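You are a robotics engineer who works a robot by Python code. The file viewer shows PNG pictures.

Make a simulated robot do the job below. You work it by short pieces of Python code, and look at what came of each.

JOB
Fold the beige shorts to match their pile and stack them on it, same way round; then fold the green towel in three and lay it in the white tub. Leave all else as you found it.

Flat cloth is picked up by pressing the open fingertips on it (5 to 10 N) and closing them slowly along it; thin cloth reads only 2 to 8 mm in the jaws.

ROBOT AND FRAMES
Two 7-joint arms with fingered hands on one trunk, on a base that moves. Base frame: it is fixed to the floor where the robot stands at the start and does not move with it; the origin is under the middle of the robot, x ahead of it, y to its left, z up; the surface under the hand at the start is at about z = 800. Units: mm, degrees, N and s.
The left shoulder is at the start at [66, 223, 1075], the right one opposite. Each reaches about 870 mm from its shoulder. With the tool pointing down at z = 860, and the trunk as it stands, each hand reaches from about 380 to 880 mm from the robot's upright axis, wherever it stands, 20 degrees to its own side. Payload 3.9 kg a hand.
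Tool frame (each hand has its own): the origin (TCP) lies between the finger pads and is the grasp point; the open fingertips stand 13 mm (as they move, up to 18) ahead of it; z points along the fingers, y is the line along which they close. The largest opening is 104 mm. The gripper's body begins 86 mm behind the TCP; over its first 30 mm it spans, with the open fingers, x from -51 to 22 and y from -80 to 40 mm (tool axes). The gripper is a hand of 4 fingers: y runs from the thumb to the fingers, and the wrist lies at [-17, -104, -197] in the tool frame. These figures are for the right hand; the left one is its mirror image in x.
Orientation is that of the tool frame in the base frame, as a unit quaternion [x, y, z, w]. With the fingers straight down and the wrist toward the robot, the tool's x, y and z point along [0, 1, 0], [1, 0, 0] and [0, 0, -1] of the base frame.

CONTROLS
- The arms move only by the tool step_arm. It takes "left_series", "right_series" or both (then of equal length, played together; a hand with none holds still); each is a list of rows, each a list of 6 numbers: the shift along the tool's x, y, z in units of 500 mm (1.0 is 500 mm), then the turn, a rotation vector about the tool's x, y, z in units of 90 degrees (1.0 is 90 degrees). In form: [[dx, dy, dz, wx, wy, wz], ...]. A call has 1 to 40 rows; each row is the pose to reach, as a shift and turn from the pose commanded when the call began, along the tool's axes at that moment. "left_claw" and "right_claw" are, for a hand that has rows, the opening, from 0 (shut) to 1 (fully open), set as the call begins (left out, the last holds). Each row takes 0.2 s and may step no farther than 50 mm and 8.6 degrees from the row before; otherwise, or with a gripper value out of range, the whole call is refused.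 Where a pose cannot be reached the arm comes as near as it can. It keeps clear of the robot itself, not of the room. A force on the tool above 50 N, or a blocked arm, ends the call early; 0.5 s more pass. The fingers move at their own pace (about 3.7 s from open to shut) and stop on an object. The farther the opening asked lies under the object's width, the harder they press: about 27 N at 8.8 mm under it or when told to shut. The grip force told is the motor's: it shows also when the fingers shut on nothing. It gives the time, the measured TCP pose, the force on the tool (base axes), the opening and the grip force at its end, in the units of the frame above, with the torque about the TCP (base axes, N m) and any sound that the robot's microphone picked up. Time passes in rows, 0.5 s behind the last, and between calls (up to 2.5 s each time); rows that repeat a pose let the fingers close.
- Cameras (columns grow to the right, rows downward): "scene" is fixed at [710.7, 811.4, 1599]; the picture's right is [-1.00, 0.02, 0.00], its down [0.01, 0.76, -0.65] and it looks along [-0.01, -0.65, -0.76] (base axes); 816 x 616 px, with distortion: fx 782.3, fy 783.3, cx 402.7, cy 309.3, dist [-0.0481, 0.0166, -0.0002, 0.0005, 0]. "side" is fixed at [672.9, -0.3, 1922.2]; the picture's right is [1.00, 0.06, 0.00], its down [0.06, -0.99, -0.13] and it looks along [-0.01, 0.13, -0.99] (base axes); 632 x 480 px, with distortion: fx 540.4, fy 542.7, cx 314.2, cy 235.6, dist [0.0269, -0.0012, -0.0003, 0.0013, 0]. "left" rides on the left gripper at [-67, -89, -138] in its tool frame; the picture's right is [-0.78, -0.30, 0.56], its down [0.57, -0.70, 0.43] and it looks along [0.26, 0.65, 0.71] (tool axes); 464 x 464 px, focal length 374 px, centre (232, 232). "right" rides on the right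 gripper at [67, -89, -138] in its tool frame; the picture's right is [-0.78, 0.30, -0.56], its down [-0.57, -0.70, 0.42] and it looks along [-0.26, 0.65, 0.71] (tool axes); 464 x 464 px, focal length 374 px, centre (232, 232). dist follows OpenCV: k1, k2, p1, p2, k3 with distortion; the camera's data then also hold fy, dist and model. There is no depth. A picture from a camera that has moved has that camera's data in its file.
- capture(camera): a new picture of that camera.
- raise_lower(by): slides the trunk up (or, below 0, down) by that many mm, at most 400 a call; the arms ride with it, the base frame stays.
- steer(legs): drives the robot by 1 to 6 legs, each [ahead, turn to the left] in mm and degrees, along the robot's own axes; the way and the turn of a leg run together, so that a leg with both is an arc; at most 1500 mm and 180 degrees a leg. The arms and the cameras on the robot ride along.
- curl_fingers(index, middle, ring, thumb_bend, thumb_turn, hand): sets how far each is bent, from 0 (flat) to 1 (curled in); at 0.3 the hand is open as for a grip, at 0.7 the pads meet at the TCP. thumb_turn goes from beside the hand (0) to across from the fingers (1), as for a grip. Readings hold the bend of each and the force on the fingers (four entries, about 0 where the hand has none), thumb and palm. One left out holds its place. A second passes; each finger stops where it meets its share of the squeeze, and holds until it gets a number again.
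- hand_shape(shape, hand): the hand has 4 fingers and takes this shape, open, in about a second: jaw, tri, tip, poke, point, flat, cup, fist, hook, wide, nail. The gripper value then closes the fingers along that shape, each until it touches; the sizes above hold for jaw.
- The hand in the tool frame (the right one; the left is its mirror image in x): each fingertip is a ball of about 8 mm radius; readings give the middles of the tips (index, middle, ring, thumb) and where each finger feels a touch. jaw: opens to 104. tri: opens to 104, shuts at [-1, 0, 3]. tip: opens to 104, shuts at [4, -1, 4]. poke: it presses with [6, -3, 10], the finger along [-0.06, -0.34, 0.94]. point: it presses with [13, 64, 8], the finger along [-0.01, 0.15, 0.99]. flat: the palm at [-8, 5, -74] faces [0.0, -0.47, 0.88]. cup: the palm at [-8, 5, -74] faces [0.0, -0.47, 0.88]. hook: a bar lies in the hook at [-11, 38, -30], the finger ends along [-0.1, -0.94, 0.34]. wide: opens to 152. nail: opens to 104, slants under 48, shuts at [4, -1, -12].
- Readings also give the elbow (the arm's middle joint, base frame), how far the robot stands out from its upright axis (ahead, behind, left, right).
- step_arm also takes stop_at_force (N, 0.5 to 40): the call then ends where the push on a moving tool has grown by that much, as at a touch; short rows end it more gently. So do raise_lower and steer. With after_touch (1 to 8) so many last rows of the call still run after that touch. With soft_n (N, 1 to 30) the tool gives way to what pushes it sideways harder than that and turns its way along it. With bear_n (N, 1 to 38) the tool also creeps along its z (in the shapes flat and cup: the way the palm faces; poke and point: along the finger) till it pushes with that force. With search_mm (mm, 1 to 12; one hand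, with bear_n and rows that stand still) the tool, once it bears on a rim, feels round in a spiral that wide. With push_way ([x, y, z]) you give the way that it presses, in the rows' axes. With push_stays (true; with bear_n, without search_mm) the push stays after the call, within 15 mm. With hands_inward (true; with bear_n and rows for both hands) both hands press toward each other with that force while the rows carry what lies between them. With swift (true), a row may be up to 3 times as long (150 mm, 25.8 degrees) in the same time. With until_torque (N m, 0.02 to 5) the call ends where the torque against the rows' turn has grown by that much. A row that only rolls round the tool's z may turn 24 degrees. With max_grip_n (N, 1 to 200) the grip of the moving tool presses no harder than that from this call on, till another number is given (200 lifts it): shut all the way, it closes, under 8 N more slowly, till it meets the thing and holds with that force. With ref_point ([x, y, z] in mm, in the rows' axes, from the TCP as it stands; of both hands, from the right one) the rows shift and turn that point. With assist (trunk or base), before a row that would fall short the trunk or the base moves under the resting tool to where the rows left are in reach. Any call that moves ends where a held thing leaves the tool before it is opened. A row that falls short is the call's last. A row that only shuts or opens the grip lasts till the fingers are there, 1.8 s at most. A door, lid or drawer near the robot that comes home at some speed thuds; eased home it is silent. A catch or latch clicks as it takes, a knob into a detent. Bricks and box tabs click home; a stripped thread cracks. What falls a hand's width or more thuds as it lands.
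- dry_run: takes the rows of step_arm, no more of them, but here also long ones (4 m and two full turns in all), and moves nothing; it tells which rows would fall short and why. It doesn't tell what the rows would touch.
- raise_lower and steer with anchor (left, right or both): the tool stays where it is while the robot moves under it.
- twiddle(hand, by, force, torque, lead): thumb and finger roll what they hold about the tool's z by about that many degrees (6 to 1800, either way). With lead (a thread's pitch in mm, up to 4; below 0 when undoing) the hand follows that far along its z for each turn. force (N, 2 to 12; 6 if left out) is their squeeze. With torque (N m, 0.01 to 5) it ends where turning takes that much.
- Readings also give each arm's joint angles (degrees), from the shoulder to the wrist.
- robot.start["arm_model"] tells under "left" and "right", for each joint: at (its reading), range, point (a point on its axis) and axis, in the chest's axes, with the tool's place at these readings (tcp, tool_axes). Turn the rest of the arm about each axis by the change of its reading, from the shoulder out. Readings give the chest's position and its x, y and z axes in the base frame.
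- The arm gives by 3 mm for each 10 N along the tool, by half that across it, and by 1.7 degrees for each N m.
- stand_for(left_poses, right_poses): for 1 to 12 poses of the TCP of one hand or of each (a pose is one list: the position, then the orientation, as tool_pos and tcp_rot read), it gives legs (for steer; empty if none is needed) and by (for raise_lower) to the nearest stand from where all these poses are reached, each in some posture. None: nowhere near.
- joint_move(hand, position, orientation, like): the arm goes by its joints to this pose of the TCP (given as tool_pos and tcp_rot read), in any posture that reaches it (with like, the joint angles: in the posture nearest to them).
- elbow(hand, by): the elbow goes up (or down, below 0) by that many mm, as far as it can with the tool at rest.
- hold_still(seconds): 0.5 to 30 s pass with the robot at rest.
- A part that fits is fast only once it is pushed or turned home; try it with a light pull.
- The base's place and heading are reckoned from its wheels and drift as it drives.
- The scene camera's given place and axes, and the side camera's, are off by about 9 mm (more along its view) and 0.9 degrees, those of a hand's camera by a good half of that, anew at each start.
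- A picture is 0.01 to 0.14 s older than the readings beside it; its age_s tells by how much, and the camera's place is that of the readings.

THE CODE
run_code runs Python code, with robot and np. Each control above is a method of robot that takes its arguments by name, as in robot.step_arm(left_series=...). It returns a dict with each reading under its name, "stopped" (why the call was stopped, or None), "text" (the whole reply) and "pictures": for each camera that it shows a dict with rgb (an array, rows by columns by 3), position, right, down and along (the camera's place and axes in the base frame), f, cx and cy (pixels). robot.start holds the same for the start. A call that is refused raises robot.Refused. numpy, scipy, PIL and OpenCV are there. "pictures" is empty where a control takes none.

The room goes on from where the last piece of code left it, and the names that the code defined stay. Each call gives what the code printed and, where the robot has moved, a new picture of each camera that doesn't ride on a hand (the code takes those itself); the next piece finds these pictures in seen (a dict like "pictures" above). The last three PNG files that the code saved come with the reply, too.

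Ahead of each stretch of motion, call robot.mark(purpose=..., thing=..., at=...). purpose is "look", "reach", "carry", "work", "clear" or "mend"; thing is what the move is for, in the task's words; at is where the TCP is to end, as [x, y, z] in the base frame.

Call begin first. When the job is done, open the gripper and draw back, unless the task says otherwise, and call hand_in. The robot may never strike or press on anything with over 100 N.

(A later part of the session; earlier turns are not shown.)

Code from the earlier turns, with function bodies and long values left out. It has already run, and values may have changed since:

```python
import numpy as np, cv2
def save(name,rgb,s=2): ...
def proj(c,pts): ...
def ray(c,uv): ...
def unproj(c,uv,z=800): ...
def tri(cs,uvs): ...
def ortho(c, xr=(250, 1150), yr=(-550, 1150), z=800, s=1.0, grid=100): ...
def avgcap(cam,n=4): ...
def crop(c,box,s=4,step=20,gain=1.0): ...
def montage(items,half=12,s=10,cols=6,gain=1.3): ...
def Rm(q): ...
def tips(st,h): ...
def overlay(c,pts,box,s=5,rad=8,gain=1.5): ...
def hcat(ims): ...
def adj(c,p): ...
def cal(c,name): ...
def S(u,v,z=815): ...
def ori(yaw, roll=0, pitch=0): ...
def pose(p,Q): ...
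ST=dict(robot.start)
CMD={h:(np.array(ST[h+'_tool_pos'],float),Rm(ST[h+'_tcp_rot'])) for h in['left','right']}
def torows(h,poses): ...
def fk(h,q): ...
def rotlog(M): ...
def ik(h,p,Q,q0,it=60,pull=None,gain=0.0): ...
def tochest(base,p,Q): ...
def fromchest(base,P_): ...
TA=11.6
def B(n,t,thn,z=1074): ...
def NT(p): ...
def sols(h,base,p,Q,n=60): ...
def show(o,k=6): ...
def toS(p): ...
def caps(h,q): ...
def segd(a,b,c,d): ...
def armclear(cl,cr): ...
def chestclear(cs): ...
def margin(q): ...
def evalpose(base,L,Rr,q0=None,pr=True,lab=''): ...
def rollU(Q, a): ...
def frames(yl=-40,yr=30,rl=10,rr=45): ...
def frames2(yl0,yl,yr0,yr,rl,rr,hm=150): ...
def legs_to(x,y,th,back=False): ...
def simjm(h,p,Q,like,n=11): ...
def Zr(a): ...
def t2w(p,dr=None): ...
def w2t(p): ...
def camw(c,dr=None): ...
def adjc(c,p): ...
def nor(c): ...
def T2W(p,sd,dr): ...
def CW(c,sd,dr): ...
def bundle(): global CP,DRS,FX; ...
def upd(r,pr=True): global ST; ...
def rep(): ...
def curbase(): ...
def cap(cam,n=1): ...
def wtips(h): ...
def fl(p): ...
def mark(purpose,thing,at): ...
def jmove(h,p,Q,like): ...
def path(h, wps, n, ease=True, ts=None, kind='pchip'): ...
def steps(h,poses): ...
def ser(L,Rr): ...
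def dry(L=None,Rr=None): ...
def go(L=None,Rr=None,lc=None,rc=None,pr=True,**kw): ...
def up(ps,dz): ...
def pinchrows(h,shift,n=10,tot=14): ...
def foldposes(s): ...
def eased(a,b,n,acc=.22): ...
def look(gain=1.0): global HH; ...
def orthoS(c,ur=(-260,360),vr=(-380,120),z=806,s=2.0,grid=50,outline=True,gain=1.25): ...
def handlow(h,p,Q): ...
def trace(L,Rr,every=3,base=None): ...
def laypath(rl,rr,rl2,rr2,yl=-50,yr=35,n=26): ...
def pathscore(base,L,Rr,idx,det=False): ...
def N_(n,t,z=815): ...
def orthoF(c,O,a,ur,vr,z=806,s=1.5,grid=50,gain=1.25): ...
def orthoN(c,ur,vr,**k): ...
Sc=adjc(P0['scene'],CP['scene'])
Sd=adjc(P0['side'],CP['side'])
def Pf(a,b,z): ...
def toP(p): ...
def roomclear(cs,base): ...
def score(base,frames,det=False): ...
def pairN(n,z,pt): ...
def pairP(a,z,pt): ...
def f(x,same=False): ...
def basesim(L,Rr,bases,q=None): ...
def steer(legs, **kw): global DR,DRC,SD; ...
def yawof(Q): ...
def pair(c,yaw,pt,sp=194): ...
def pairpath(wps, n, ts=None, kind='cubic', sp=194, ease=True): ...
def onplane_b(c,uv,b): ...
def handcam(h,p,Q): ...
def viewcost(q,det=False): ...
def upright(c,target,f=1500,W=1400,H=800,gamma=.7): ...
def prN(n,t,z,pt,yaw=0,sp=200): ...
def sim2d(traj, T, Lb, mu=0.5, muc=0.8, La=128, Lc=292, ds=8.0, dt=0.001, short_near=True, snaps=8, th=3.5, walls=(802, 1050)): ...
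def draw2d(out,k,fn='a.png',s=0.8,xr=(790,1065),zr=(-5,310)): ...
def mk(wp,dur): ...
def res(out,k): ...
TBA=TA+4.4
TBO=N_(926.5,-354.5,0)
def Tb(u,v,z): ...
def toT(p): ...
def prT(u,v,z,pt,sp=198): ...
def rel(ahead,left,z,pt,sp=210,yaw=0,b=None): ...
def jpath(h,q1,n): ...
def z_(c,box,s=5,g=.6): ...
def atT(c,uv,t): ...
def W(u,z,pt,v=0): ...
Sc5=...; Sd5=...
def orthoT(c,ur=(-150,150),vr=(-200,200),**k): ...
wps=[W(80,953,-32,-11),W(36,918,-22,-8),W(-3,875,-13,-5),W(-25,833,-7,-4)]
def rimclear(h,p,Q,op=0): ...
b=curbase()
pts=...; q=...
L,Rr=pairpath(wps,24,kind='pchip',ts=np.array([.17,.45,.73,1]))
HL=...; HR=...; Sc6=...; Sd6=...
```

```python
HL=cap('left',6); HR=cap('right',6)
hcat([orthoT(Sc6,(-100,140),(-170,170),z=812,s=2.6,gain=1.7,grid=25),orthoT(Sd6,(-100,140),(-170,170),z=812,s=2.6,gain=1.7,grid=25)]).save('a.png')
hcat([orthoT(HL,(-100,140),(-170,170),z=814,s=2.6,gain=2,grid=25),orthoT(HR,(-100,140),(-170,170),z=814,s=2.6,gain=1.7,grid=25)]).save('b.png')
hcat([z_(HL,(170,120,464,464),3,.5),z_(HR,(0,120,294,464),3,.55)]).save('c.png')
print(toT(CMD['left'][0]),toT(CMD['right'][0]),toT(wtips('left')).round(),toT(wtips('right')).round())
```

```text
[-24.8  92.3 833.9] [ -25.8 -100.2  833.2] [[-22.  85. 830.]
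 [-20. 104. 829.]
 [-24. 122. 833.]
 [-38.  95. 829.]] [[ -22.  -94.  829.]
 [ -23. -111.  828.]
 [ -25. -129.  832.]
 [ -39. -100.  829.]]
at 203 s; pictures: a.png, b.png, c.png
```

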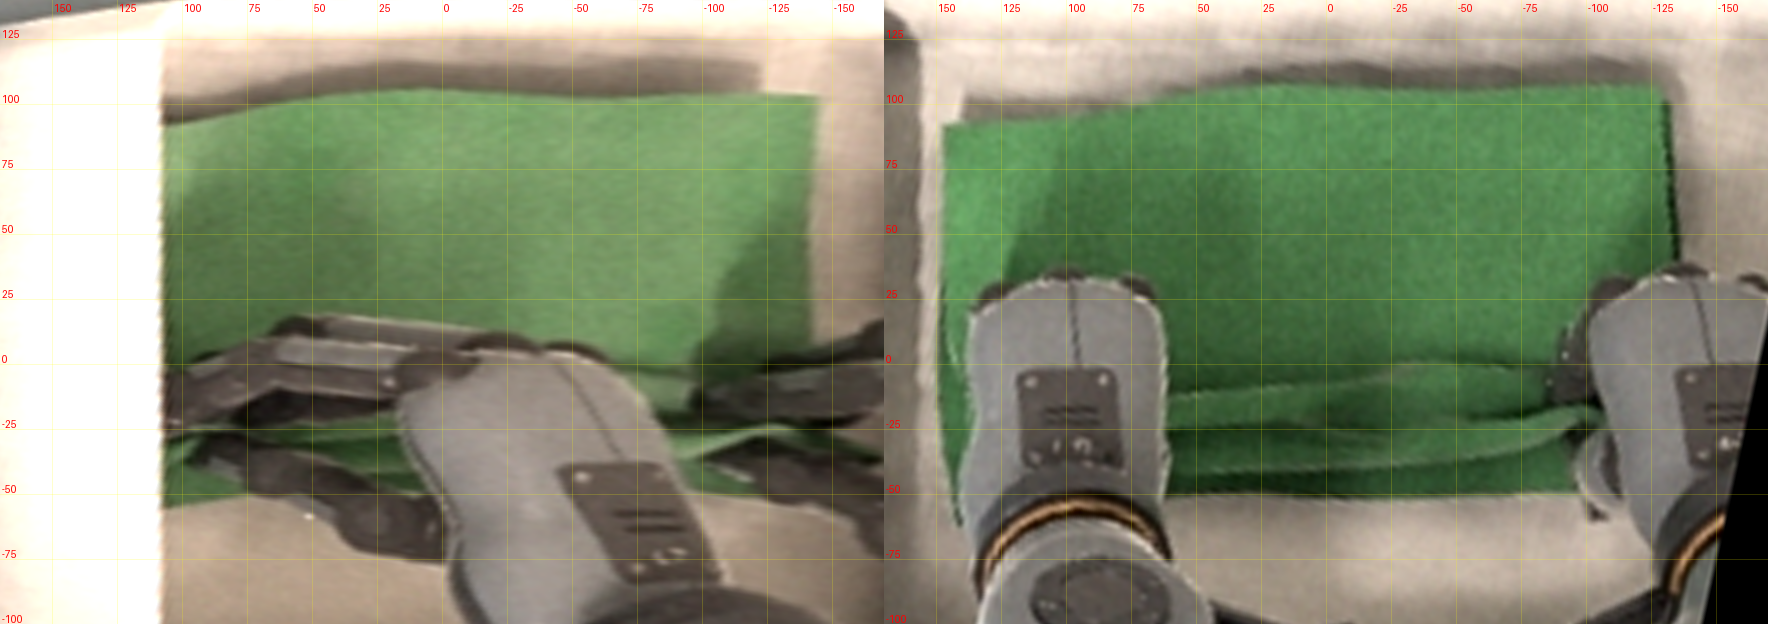

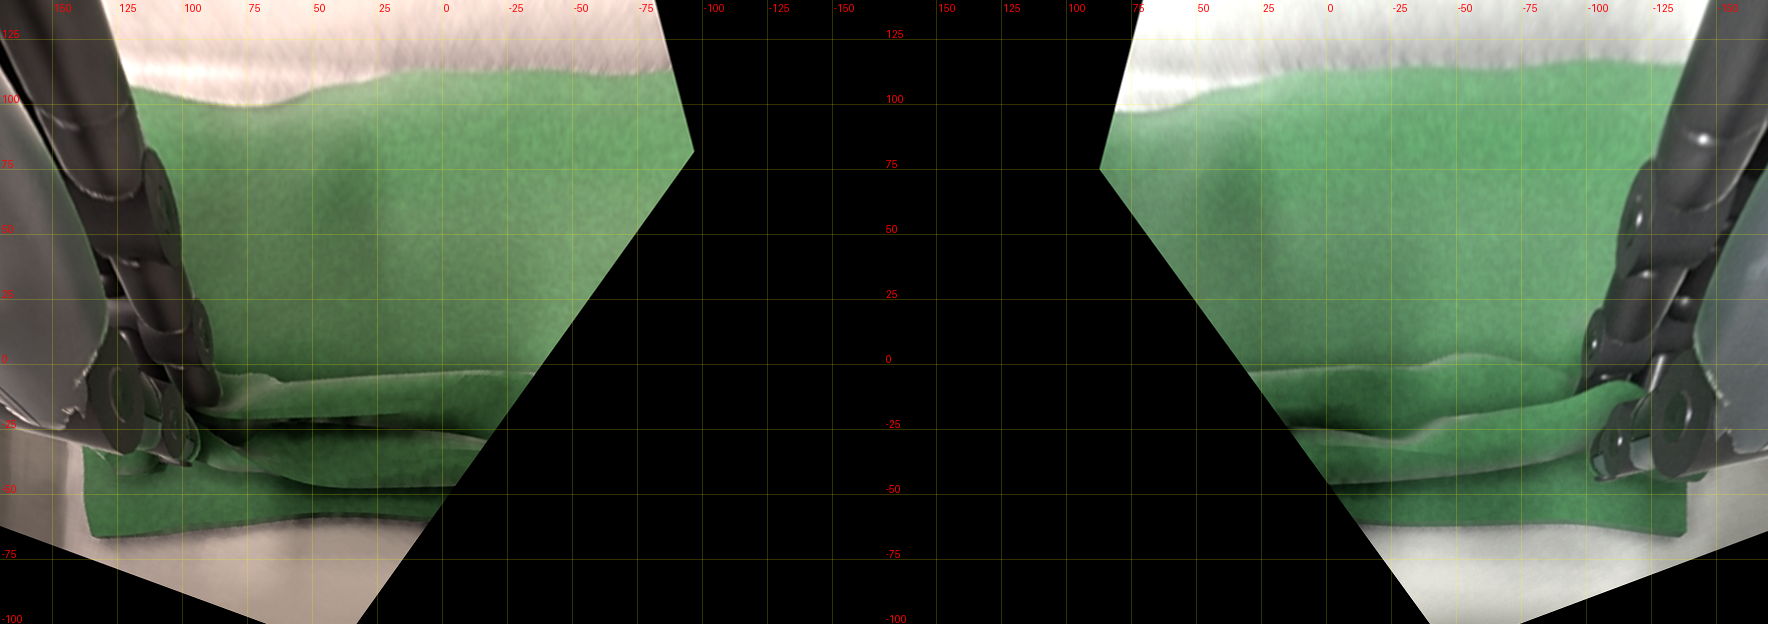

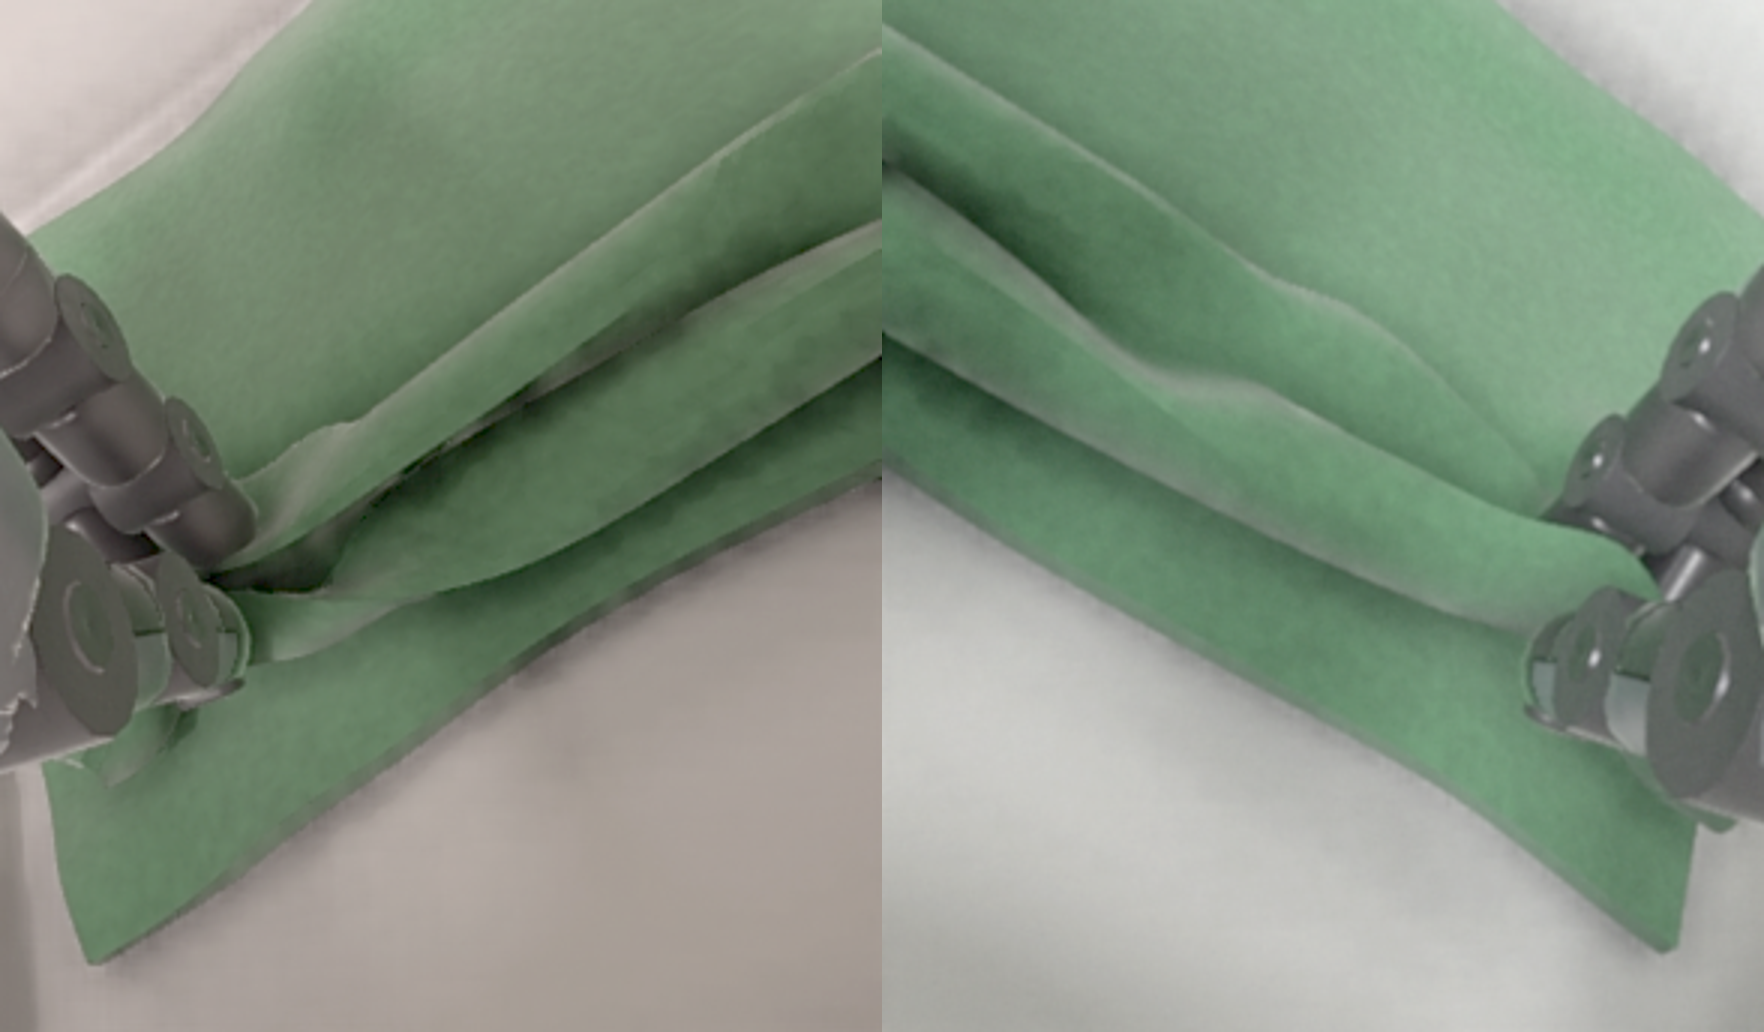

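```python
wps=[W(-32,836,-4,-4),W(-40,836,-2,-4)]
L,Rr=pairpath(wps,8,kind='pchip',ts=np.array([.5,1]),ease=False)
print([round(rimclear('left',*x,op=34)) for x in L])
mark('clear','green towel',Tb(-40,-4,836))
go(L,Rr,lc=.32,rc=.32)
def shot(g=1.7):
    global Sc7,Sd7,HL,HR
    Sc7=cap('scene',4); Sd7=cap('side',4); HL=cap('left',6); HR=cap('right',6)
    hcat([orthoT(Sc7,(-110,140),(-170,170),z=812,s=2.6,gain=g,grid=25),orthoT(Sd7,(-110,140),(-170,170),z=812,s=2.6,gain=g,grid=25)]).save('a.png')
    hcat([z_(HL,(0,0,464,464),2,.55),z_(HR,(0,0,464,464),2,.6)]).save('c.png')
shot()
```

```text
[17, 17, 18, 17, 17, 16, 16, 15]
t 205.1 stopped None base NT [ 261.1 -129.2 1157.3] thn 2.9
  left [914.4 -82.6 834.6] S [ 143.1 -554.   834.6] NT [ 879.1 -264.8] F [0.2, 0.1, 1.2] w 33.8 g 0.0 ff [0.0, 0.1, 0.0, 0.1, 0.1, 0.0]
     q [69.9, 5.5, -78.5, 69.2, 30.3, -75.5, 87.0] elbow NT [ 604.   51. 1059.]
  right [ 968.6 -268.9  835.4] S [ 138.9 -748.   835.4] NT [ 894.8 -458.2] F [0.3, -0.3, -0.2] w 35.2 g 0.1 ff [0.1, 0.0, 0.1, 0.0, 0.1, 0.1]
     q [15.5, 57.0, -21.3, 102.2, 40.1, -58.2, 29.7] elbow NT [ 448. -574. 1007.]
  extra {"left joints allow a turn about the tool's z of": [100.0, -30.0], "right joints allow a turn about the tool's z of": [30.0, -120.0]}
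at 205 s; pictures: scene, side, a.png, c.png
```

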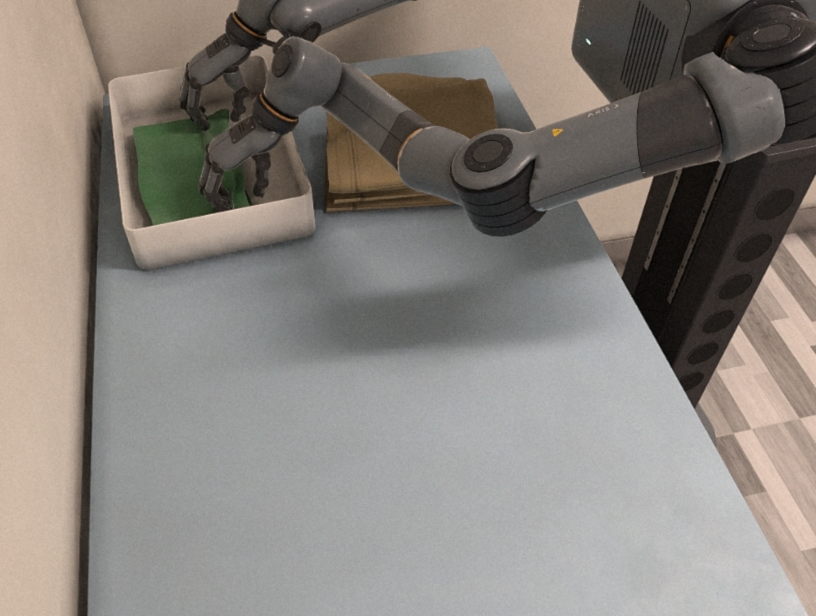

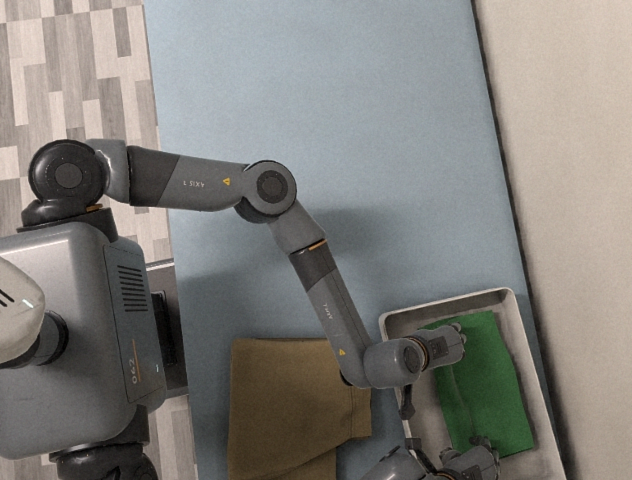

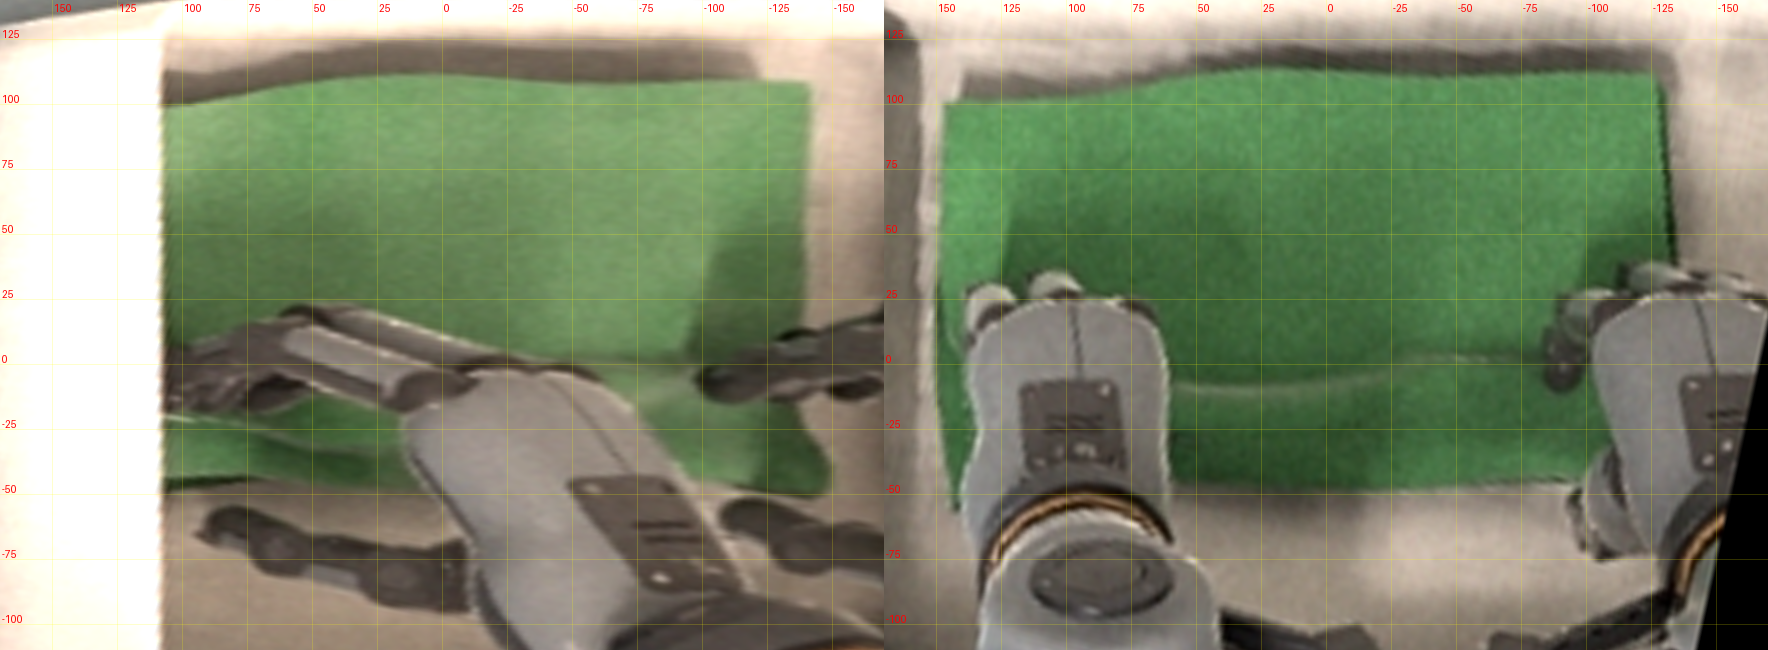

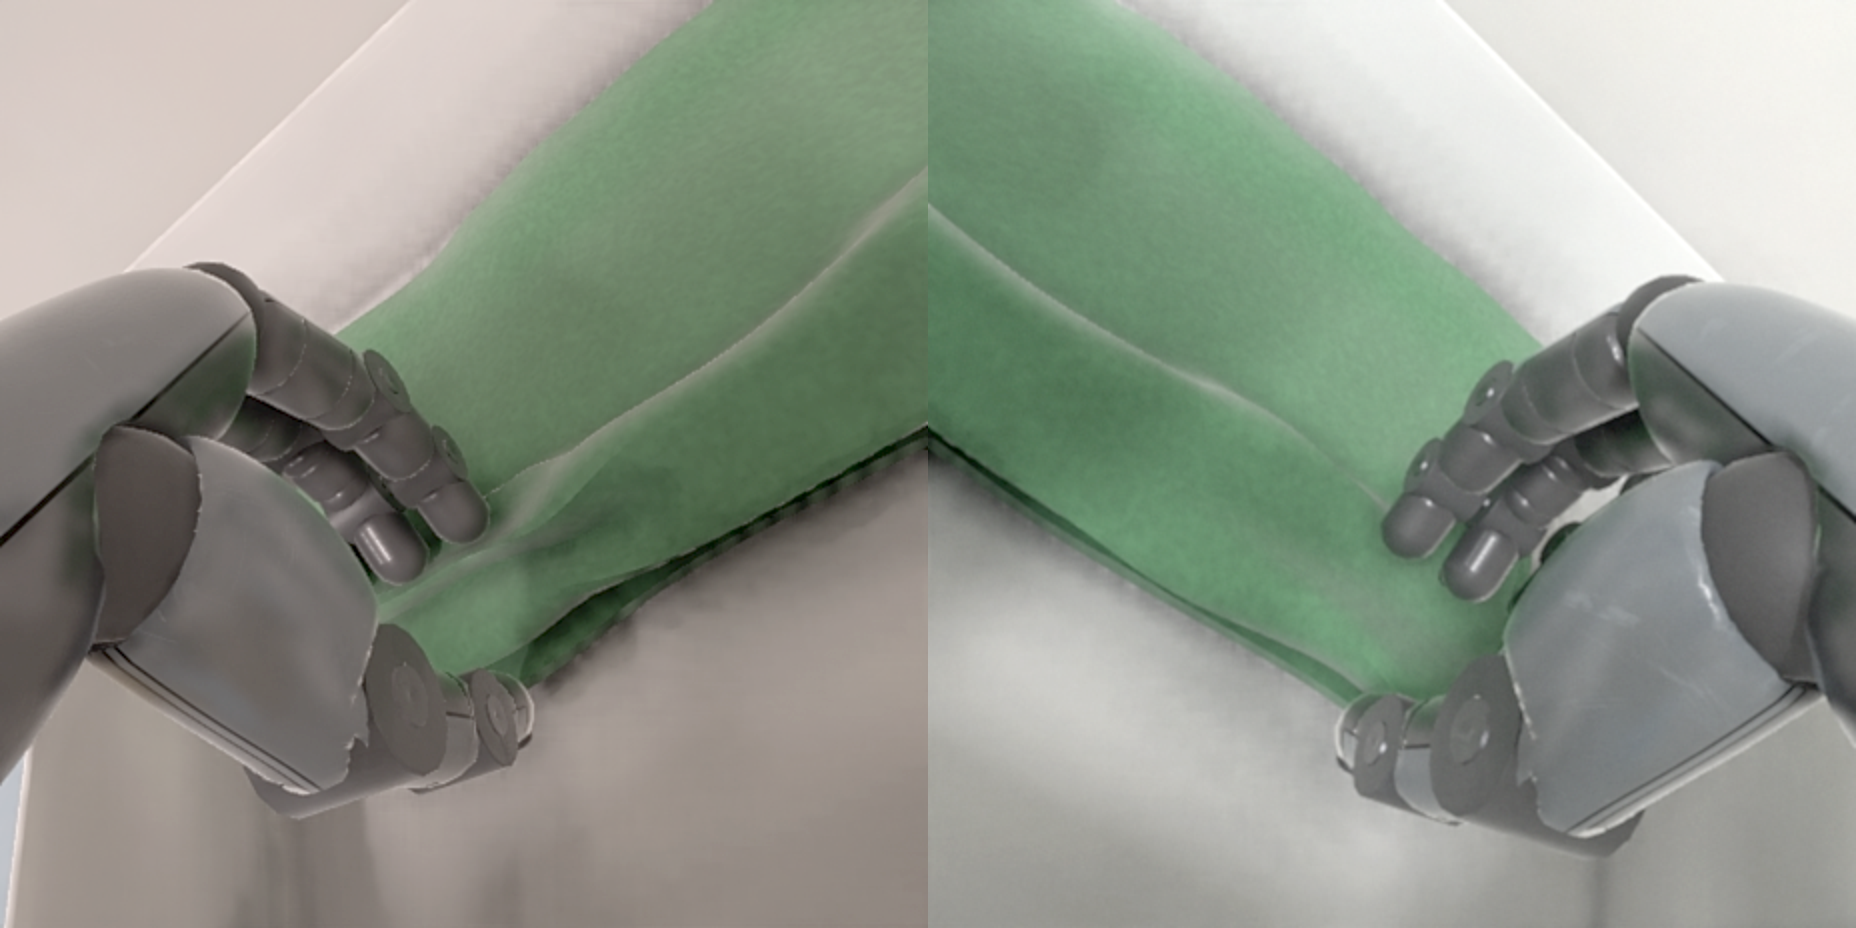

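```python
wps=[(Tb(-41,-4,885),TBA,-2,194),(Tb(-75,2,955),TBA,-3,198)]
L,Rr=pairpath(wps,11,kind='pchip',ts=np.array([.42,1]))
print([round(rimclear('left',*x,op=34)) for x in L]); trace(L,Rr,5)
if dry(L,Rr):
    mark('clear','green towel',Tb(-75,2,955))
    go(L,Rr); shot()
    hcat([orthoT(HL,(-110,140),(-170,170),z=814,s=2.6,gain=2,grid=25),orthoT(HR,(-110,140),(-170,170),z=814,s=2.6,gain=1.7,grid=25)]).save('b.png')
```

```text
[17, 23, 30, 38, 41, 44, 50, 54, 59, 64, 65]
0  | l e0 m28 [ 69   5 -77  69  29 -76  87] ch59 tb134 wl256 low19 ez1055 | r e0 m42 [ 16  58 -21 102  41 -58  29] ch156 tb134 wl85 low19 ez1009 aa12
5  | l e0 m29 [ 70   6 -69  75  28 -84  82] ch62 tb197 wl261 low83 ez1063 | r e0 m36 [ 18  63 -18 108  47 -64  31] ch164 tb187 wl71 low83 ez1037 aa12
10  | l e0 m20 [ 69   8 -63  87  26 -95  81] ch65 tb213 wl294 low136 ez1063 | r e0 m27 [ 13  68  -9 117  52 -69  33] ch173 tb206 wl55 low136 ez1056 aa16
every row is in reach
t 207.9 stopped None base NT [ 261.2 -129.1 1157.4] thn 2.9
  left [879.5 -83.7 954.7] S [ 109.5 -544.6  954.7] NT [ 844.7 -258.9] F [0.3, 0.5, 0.2] w 33.8 g 0.1 ff [0.0, 0.0, 0.0, 0.0, 0.0, 0.1]
     q [75.5, 12.8, -70.0, 88.1, 34.9, -91.5, 87.5] elbow NT [ 620.   79. 1098.]
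  right [ 933.1 -274.6  955.5] S [ 103.2 -742.8  955.5] NT [ 858.8 -456.6] F [0.2, -0.2, 0.1] w 35.2 g 0.1 ff [0.1, 0.0, 0.0, 0.1, 0.0, 0.0]
     q [12.9, 67.2, -8.5, 117.4, 51.3, -69.9, 32.9] elbow NT [ 431. -606. 1053.]
  extra {"left joints allow a turn about the tool's z of": [130.0, -50.0], "right joints allow a turn about the tool's z of": [30.0, -200.0]}
at 208 s; pictures: scene, side, a.png, c.png, b.png
```

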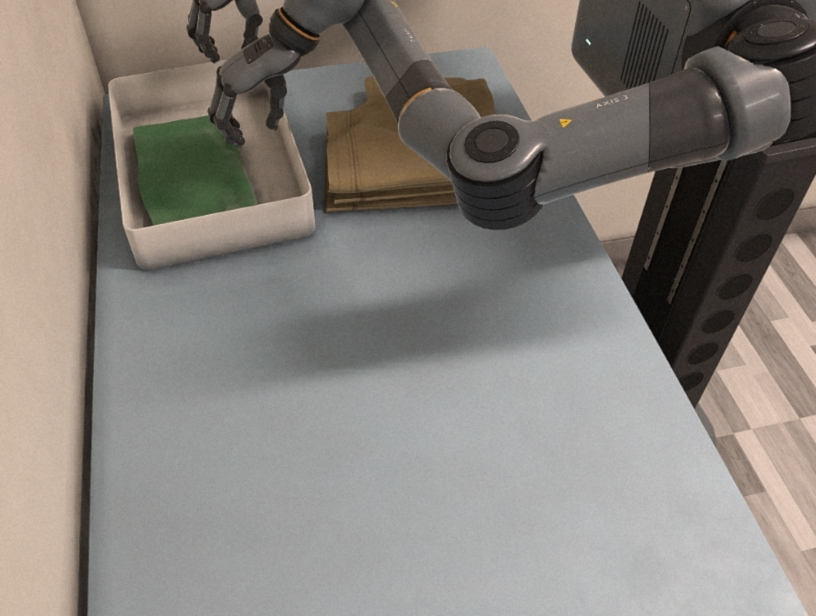

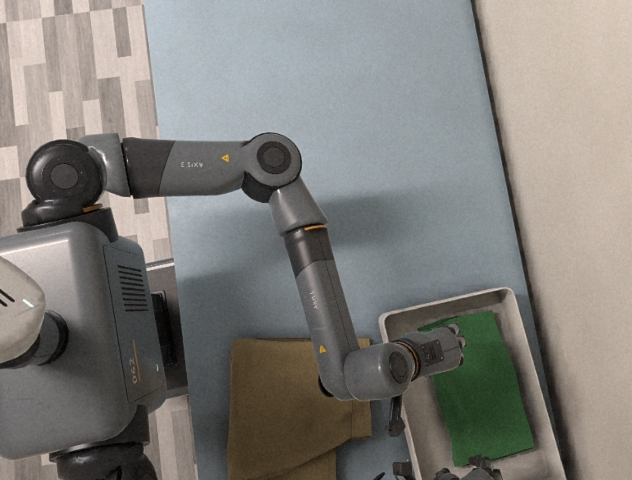

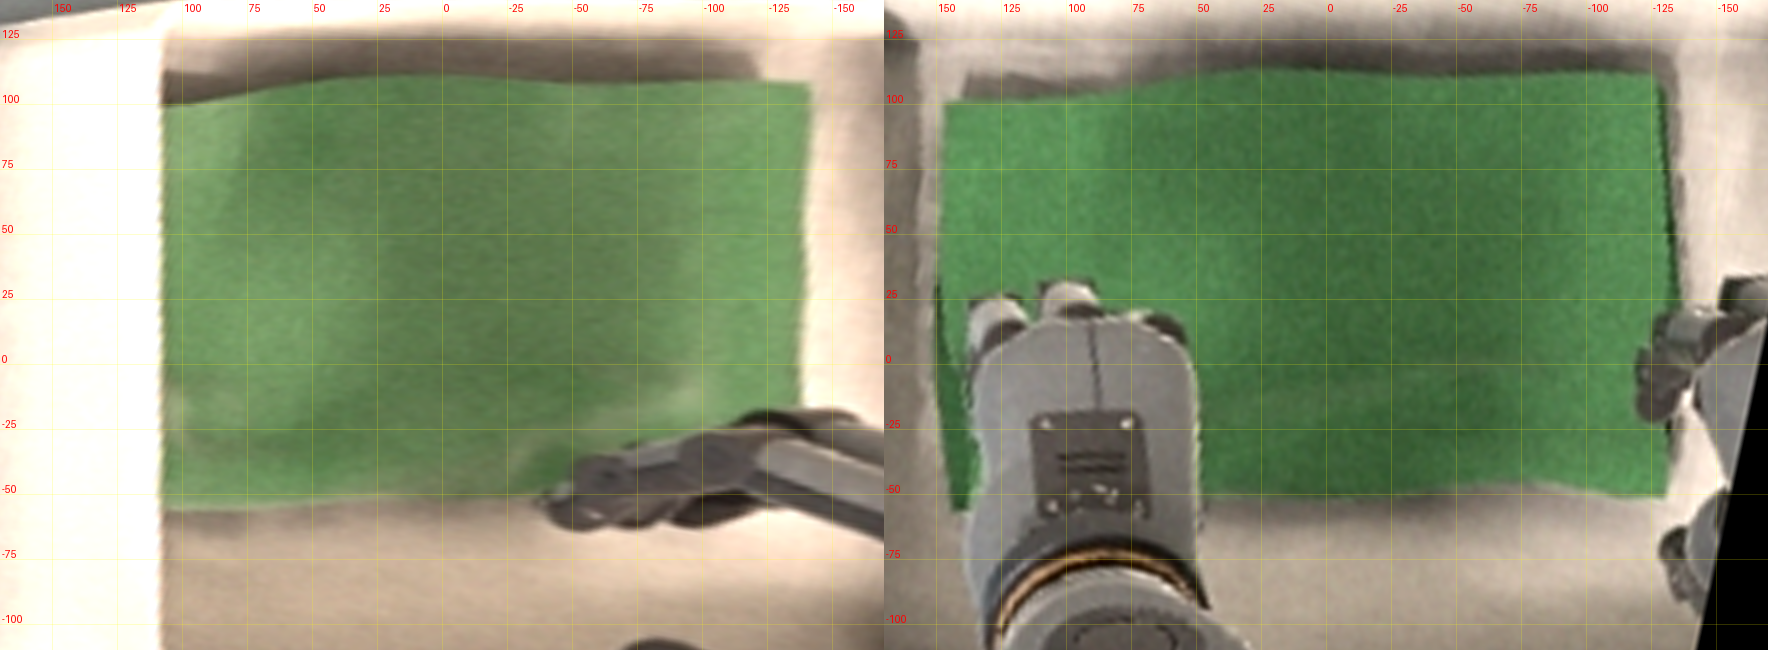

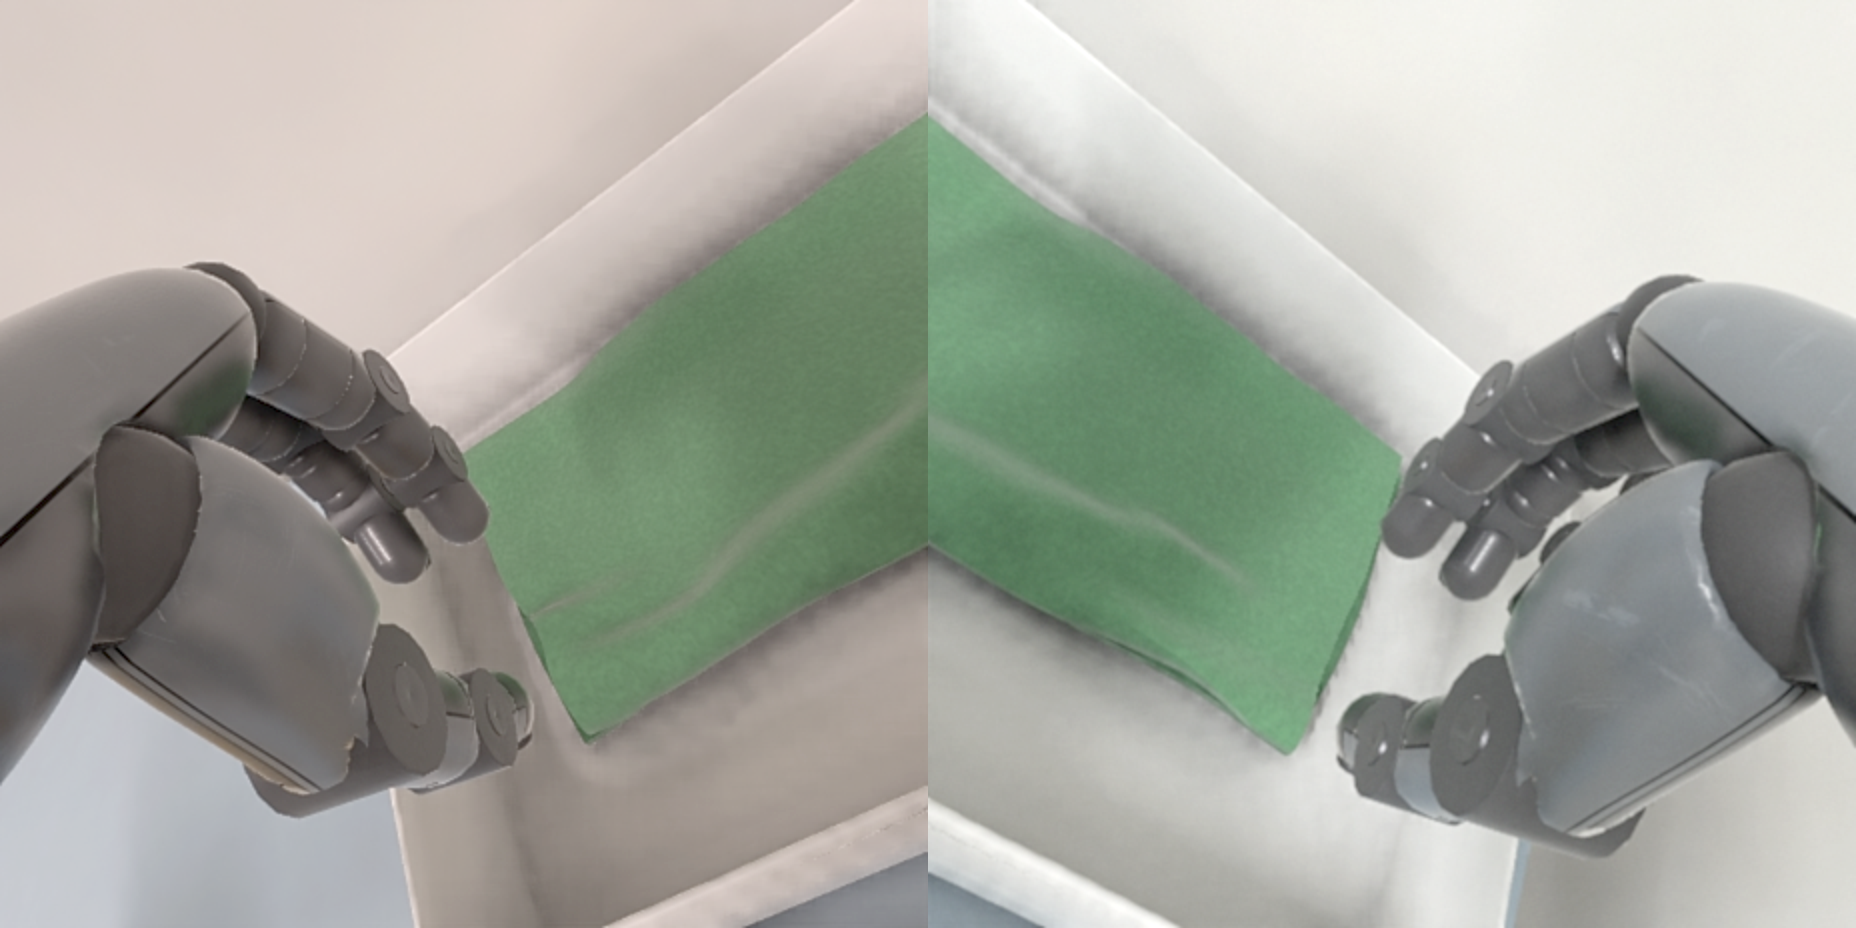

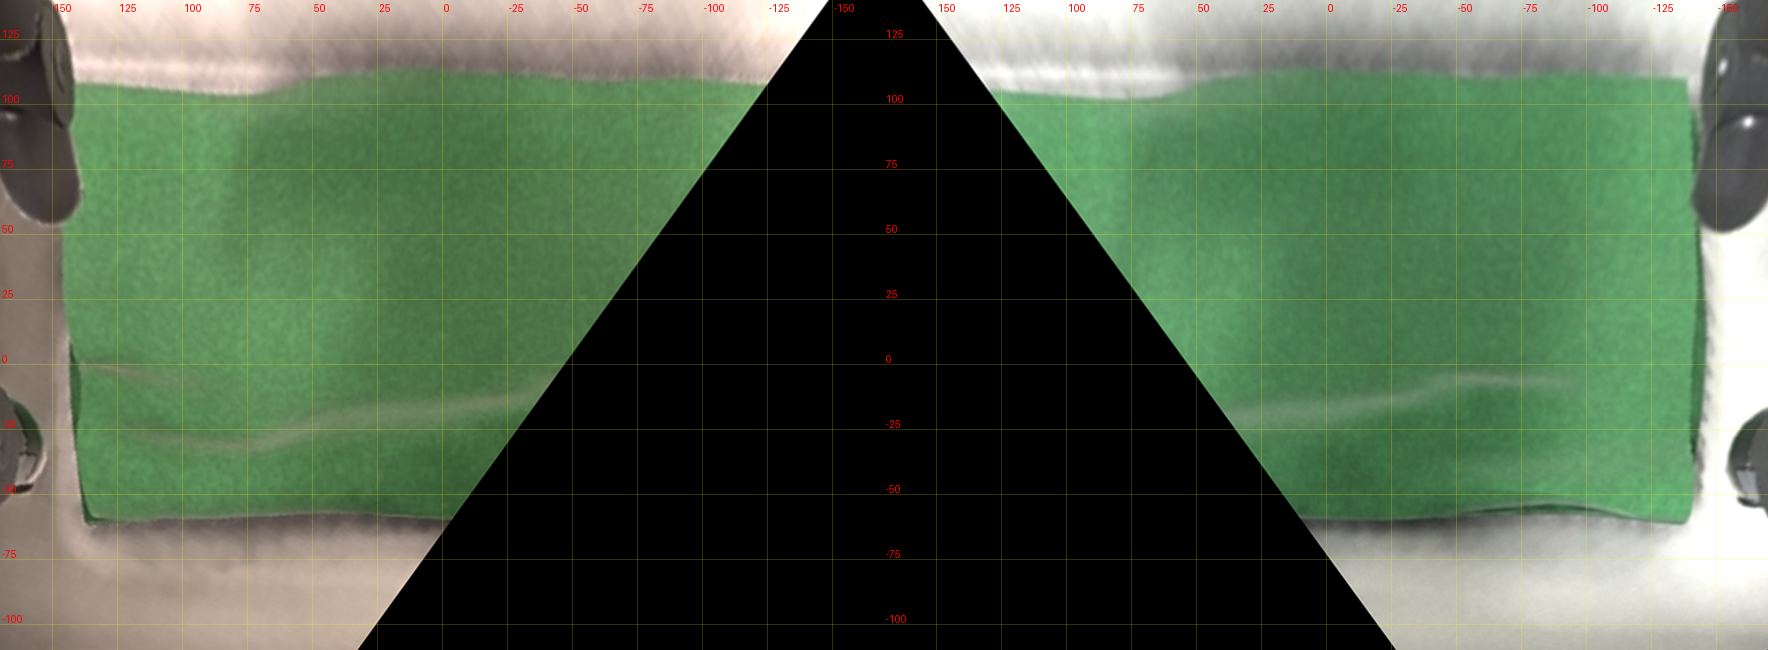

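```python
L,Rr=pairpath([(N_(835,-200,985),TA+3.5,-7,206),(N_(815,-10,990),TA+3,-10,220)],16,kind='cubic')
print(steps('left',L)); trace(L,Rr,5)
if dry(L,Rr):
    mark('clear','green towel',N_(815,-10,990))
    go(L,Rr,lc=1,rc=1)
    Sc8=cap('scene',6); Sd8=cap('side',6)
    hcat([crop(Sc8,(90,30,540,290),2,gain=1.4),crop(Sc,(90,30,540,290),2,gain=1.4)]).save('a.png')
    hcat([orthoN(Sc8,(400,1100),(-620,-120),z=830,s=1.3,gain=1.4),orthoN(Sd8,(400,1100),(-620,-120),z=830,s=1.3,gain=1.4),orthoN(Sd,(400,1100),(-620,-120),z=830,s=1.3,gain=1.4)]).save('b.png')
```

```text
(np.float64(29.380404275605173), np.float64(0.7800649351982274))
0  | l e0 m23 [ 74  13 -69  89  34 -92  86] ch75 tb244 wl293 low137 ez1094 | r e0 m26 [ 13  67  -9 118  51 -70  34] ch171 tb201 wl58 low137 ez1051 aa16
5  | l e0 m19 [ 62  31 -61 111  28 -96  80] ch103 tb216 wl312 low160 ez1066 | r e0 m17 [ 23  60 -21 127  38 -80  48] ch158 tb182 wl84 low160 ez1032 aa22
10  | l e0 m16 [ 45  53 -46 128  29 -89  70] ch140 tb204 wl333 low170 ez1054 | r e0 m17 [ 39  45 -40 127  24 -93  62] ch128 tb165 wl155 low170 ez1015 aa31
15  | l e0 m11 [ 29  66 -31 133  33 -79  61] ch163 tb212 wl345 low169 ez1062 | r e0 m17 [ 48  33 -50 121  17 -98  68] ch104 tb161 wl222 low169 ez1011 aa38
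every row is in reach
t 211.5 stopped None base NT [ 261.2 -128.8 1157. ] thn 2.9
  left [772.7 260.6 988.3] S [ 111.2 -184.1  988.3] NT [809.3  99.9] F [0.2, 0.7, 0.7] w 95.7 g 0.0 ff [0.0, 0.0, 0.0, 0.0, 0.1, 0.0]
     q [43.4, 81.6, -48.8, 134.8, 38.5, -66.9, 73.6] elbow NT [ 434.  369. 1149.]
  right [829.2  47.6 991.2] S [ 101.  -404.2  991.2] NT [ 821.8 -120.1] F [0.0, -0.4, -0.2] w 95.9 g 0.1 ff [0.0, 0.0, 0.0, 0.0, 0.1, 0.0]
     q [48.6, 34.0, -50.5, 121.0, 17.9, -98.0, 69.4] elbow NT [ 588. -444. 1017.]
  extra {"left joints allow a turn about the tool's z of": [230.0, -100.0], "right joints allow a turn about the tool's z of": [80.0, -250.0]}
at 214 s; pictures: scene, side, a.png, b.png
```

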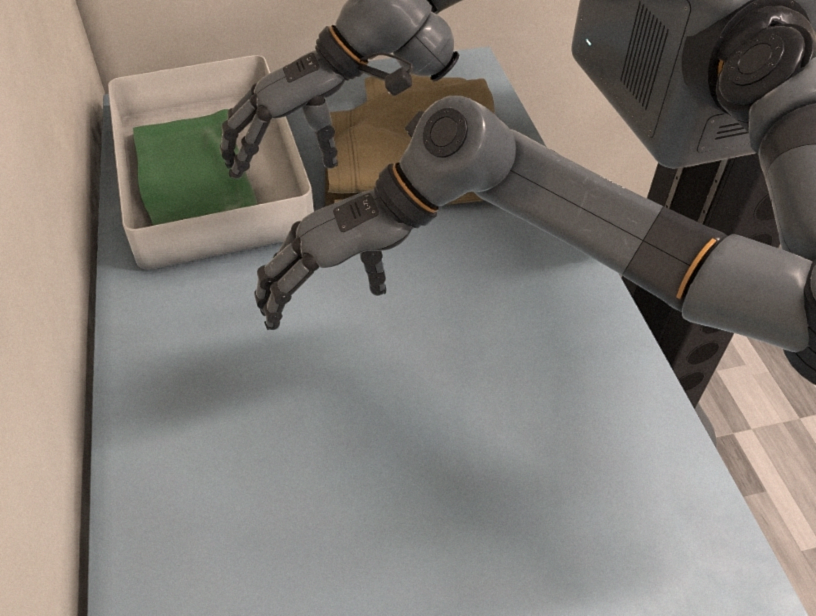

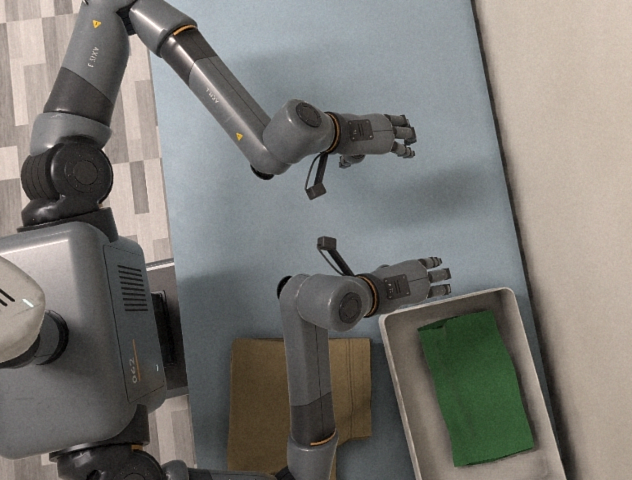

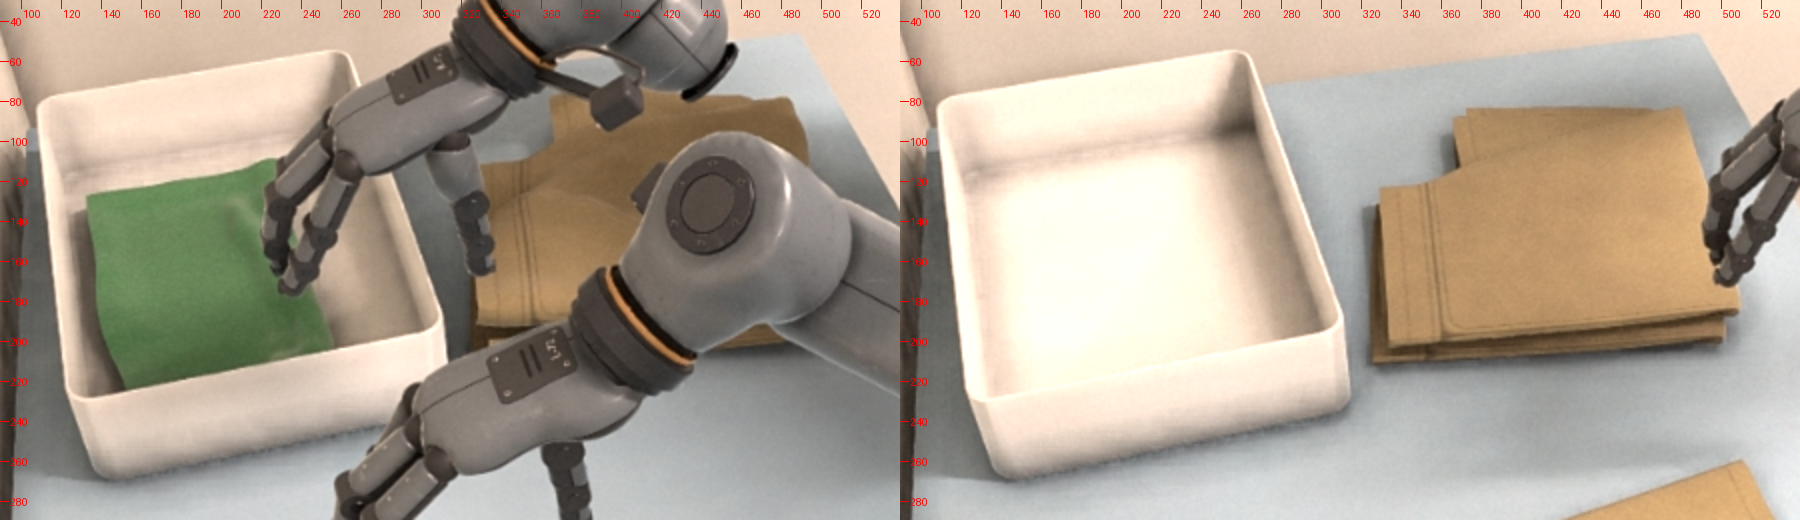

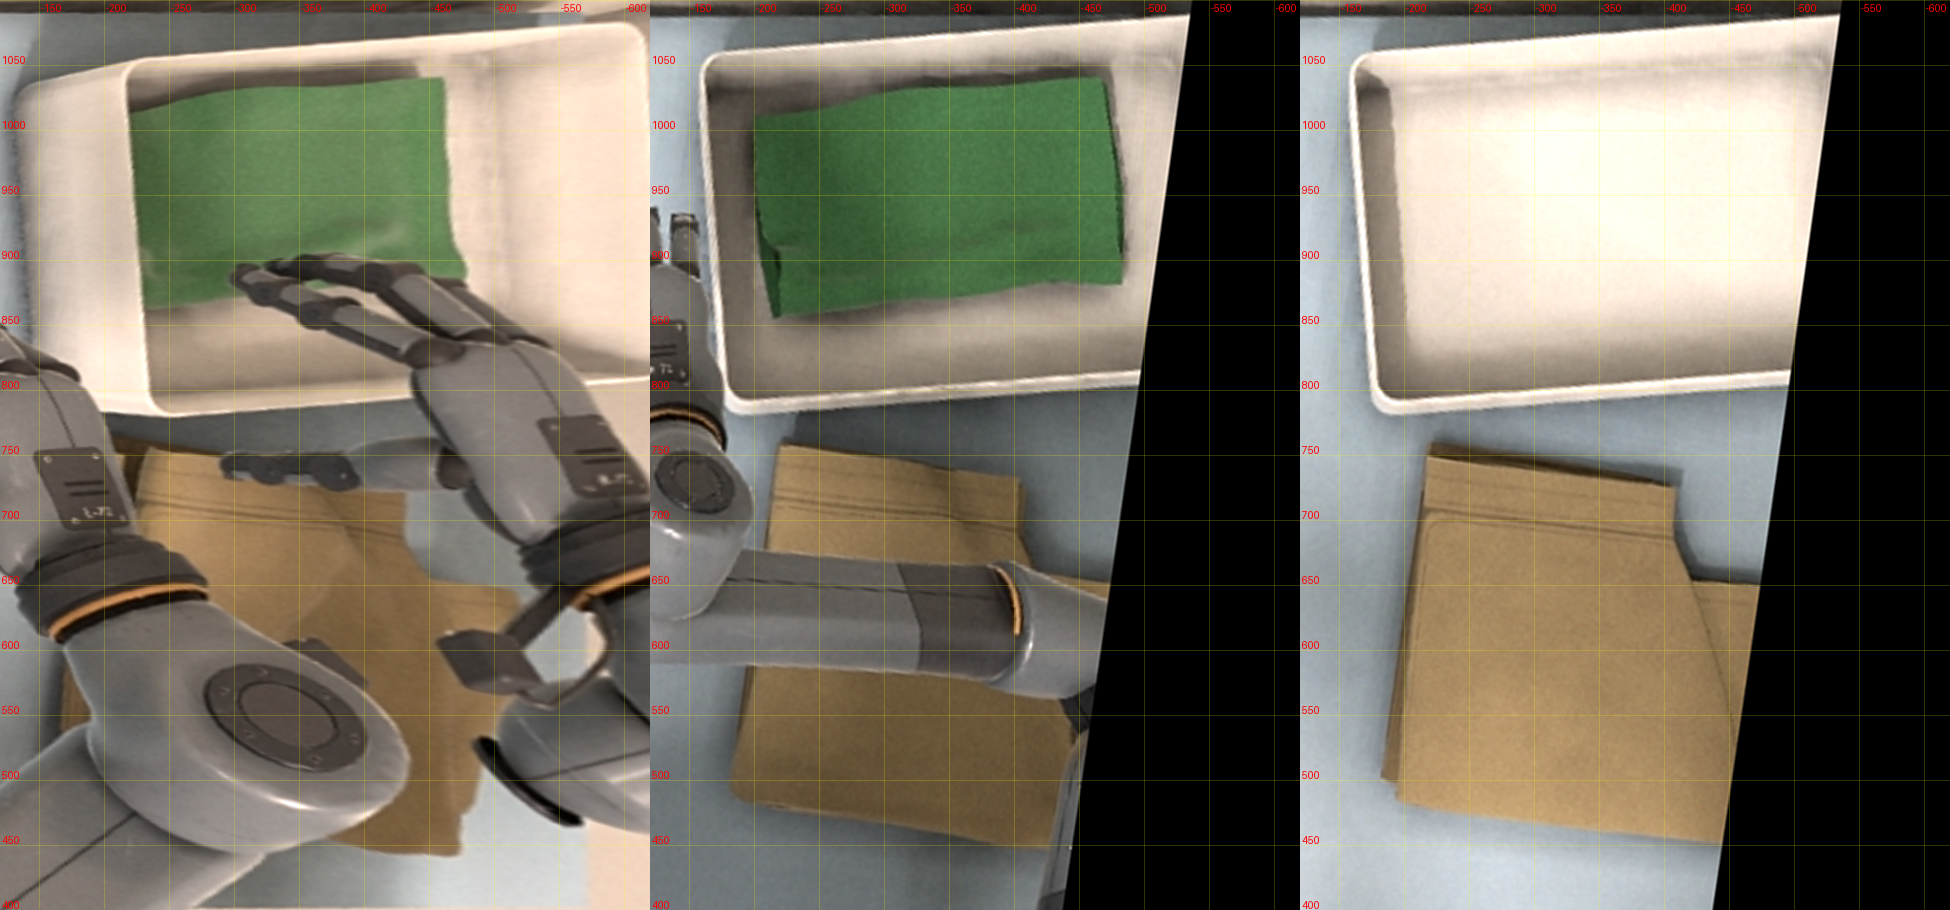

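Request:
hand_in()

```text
Handed in.
```

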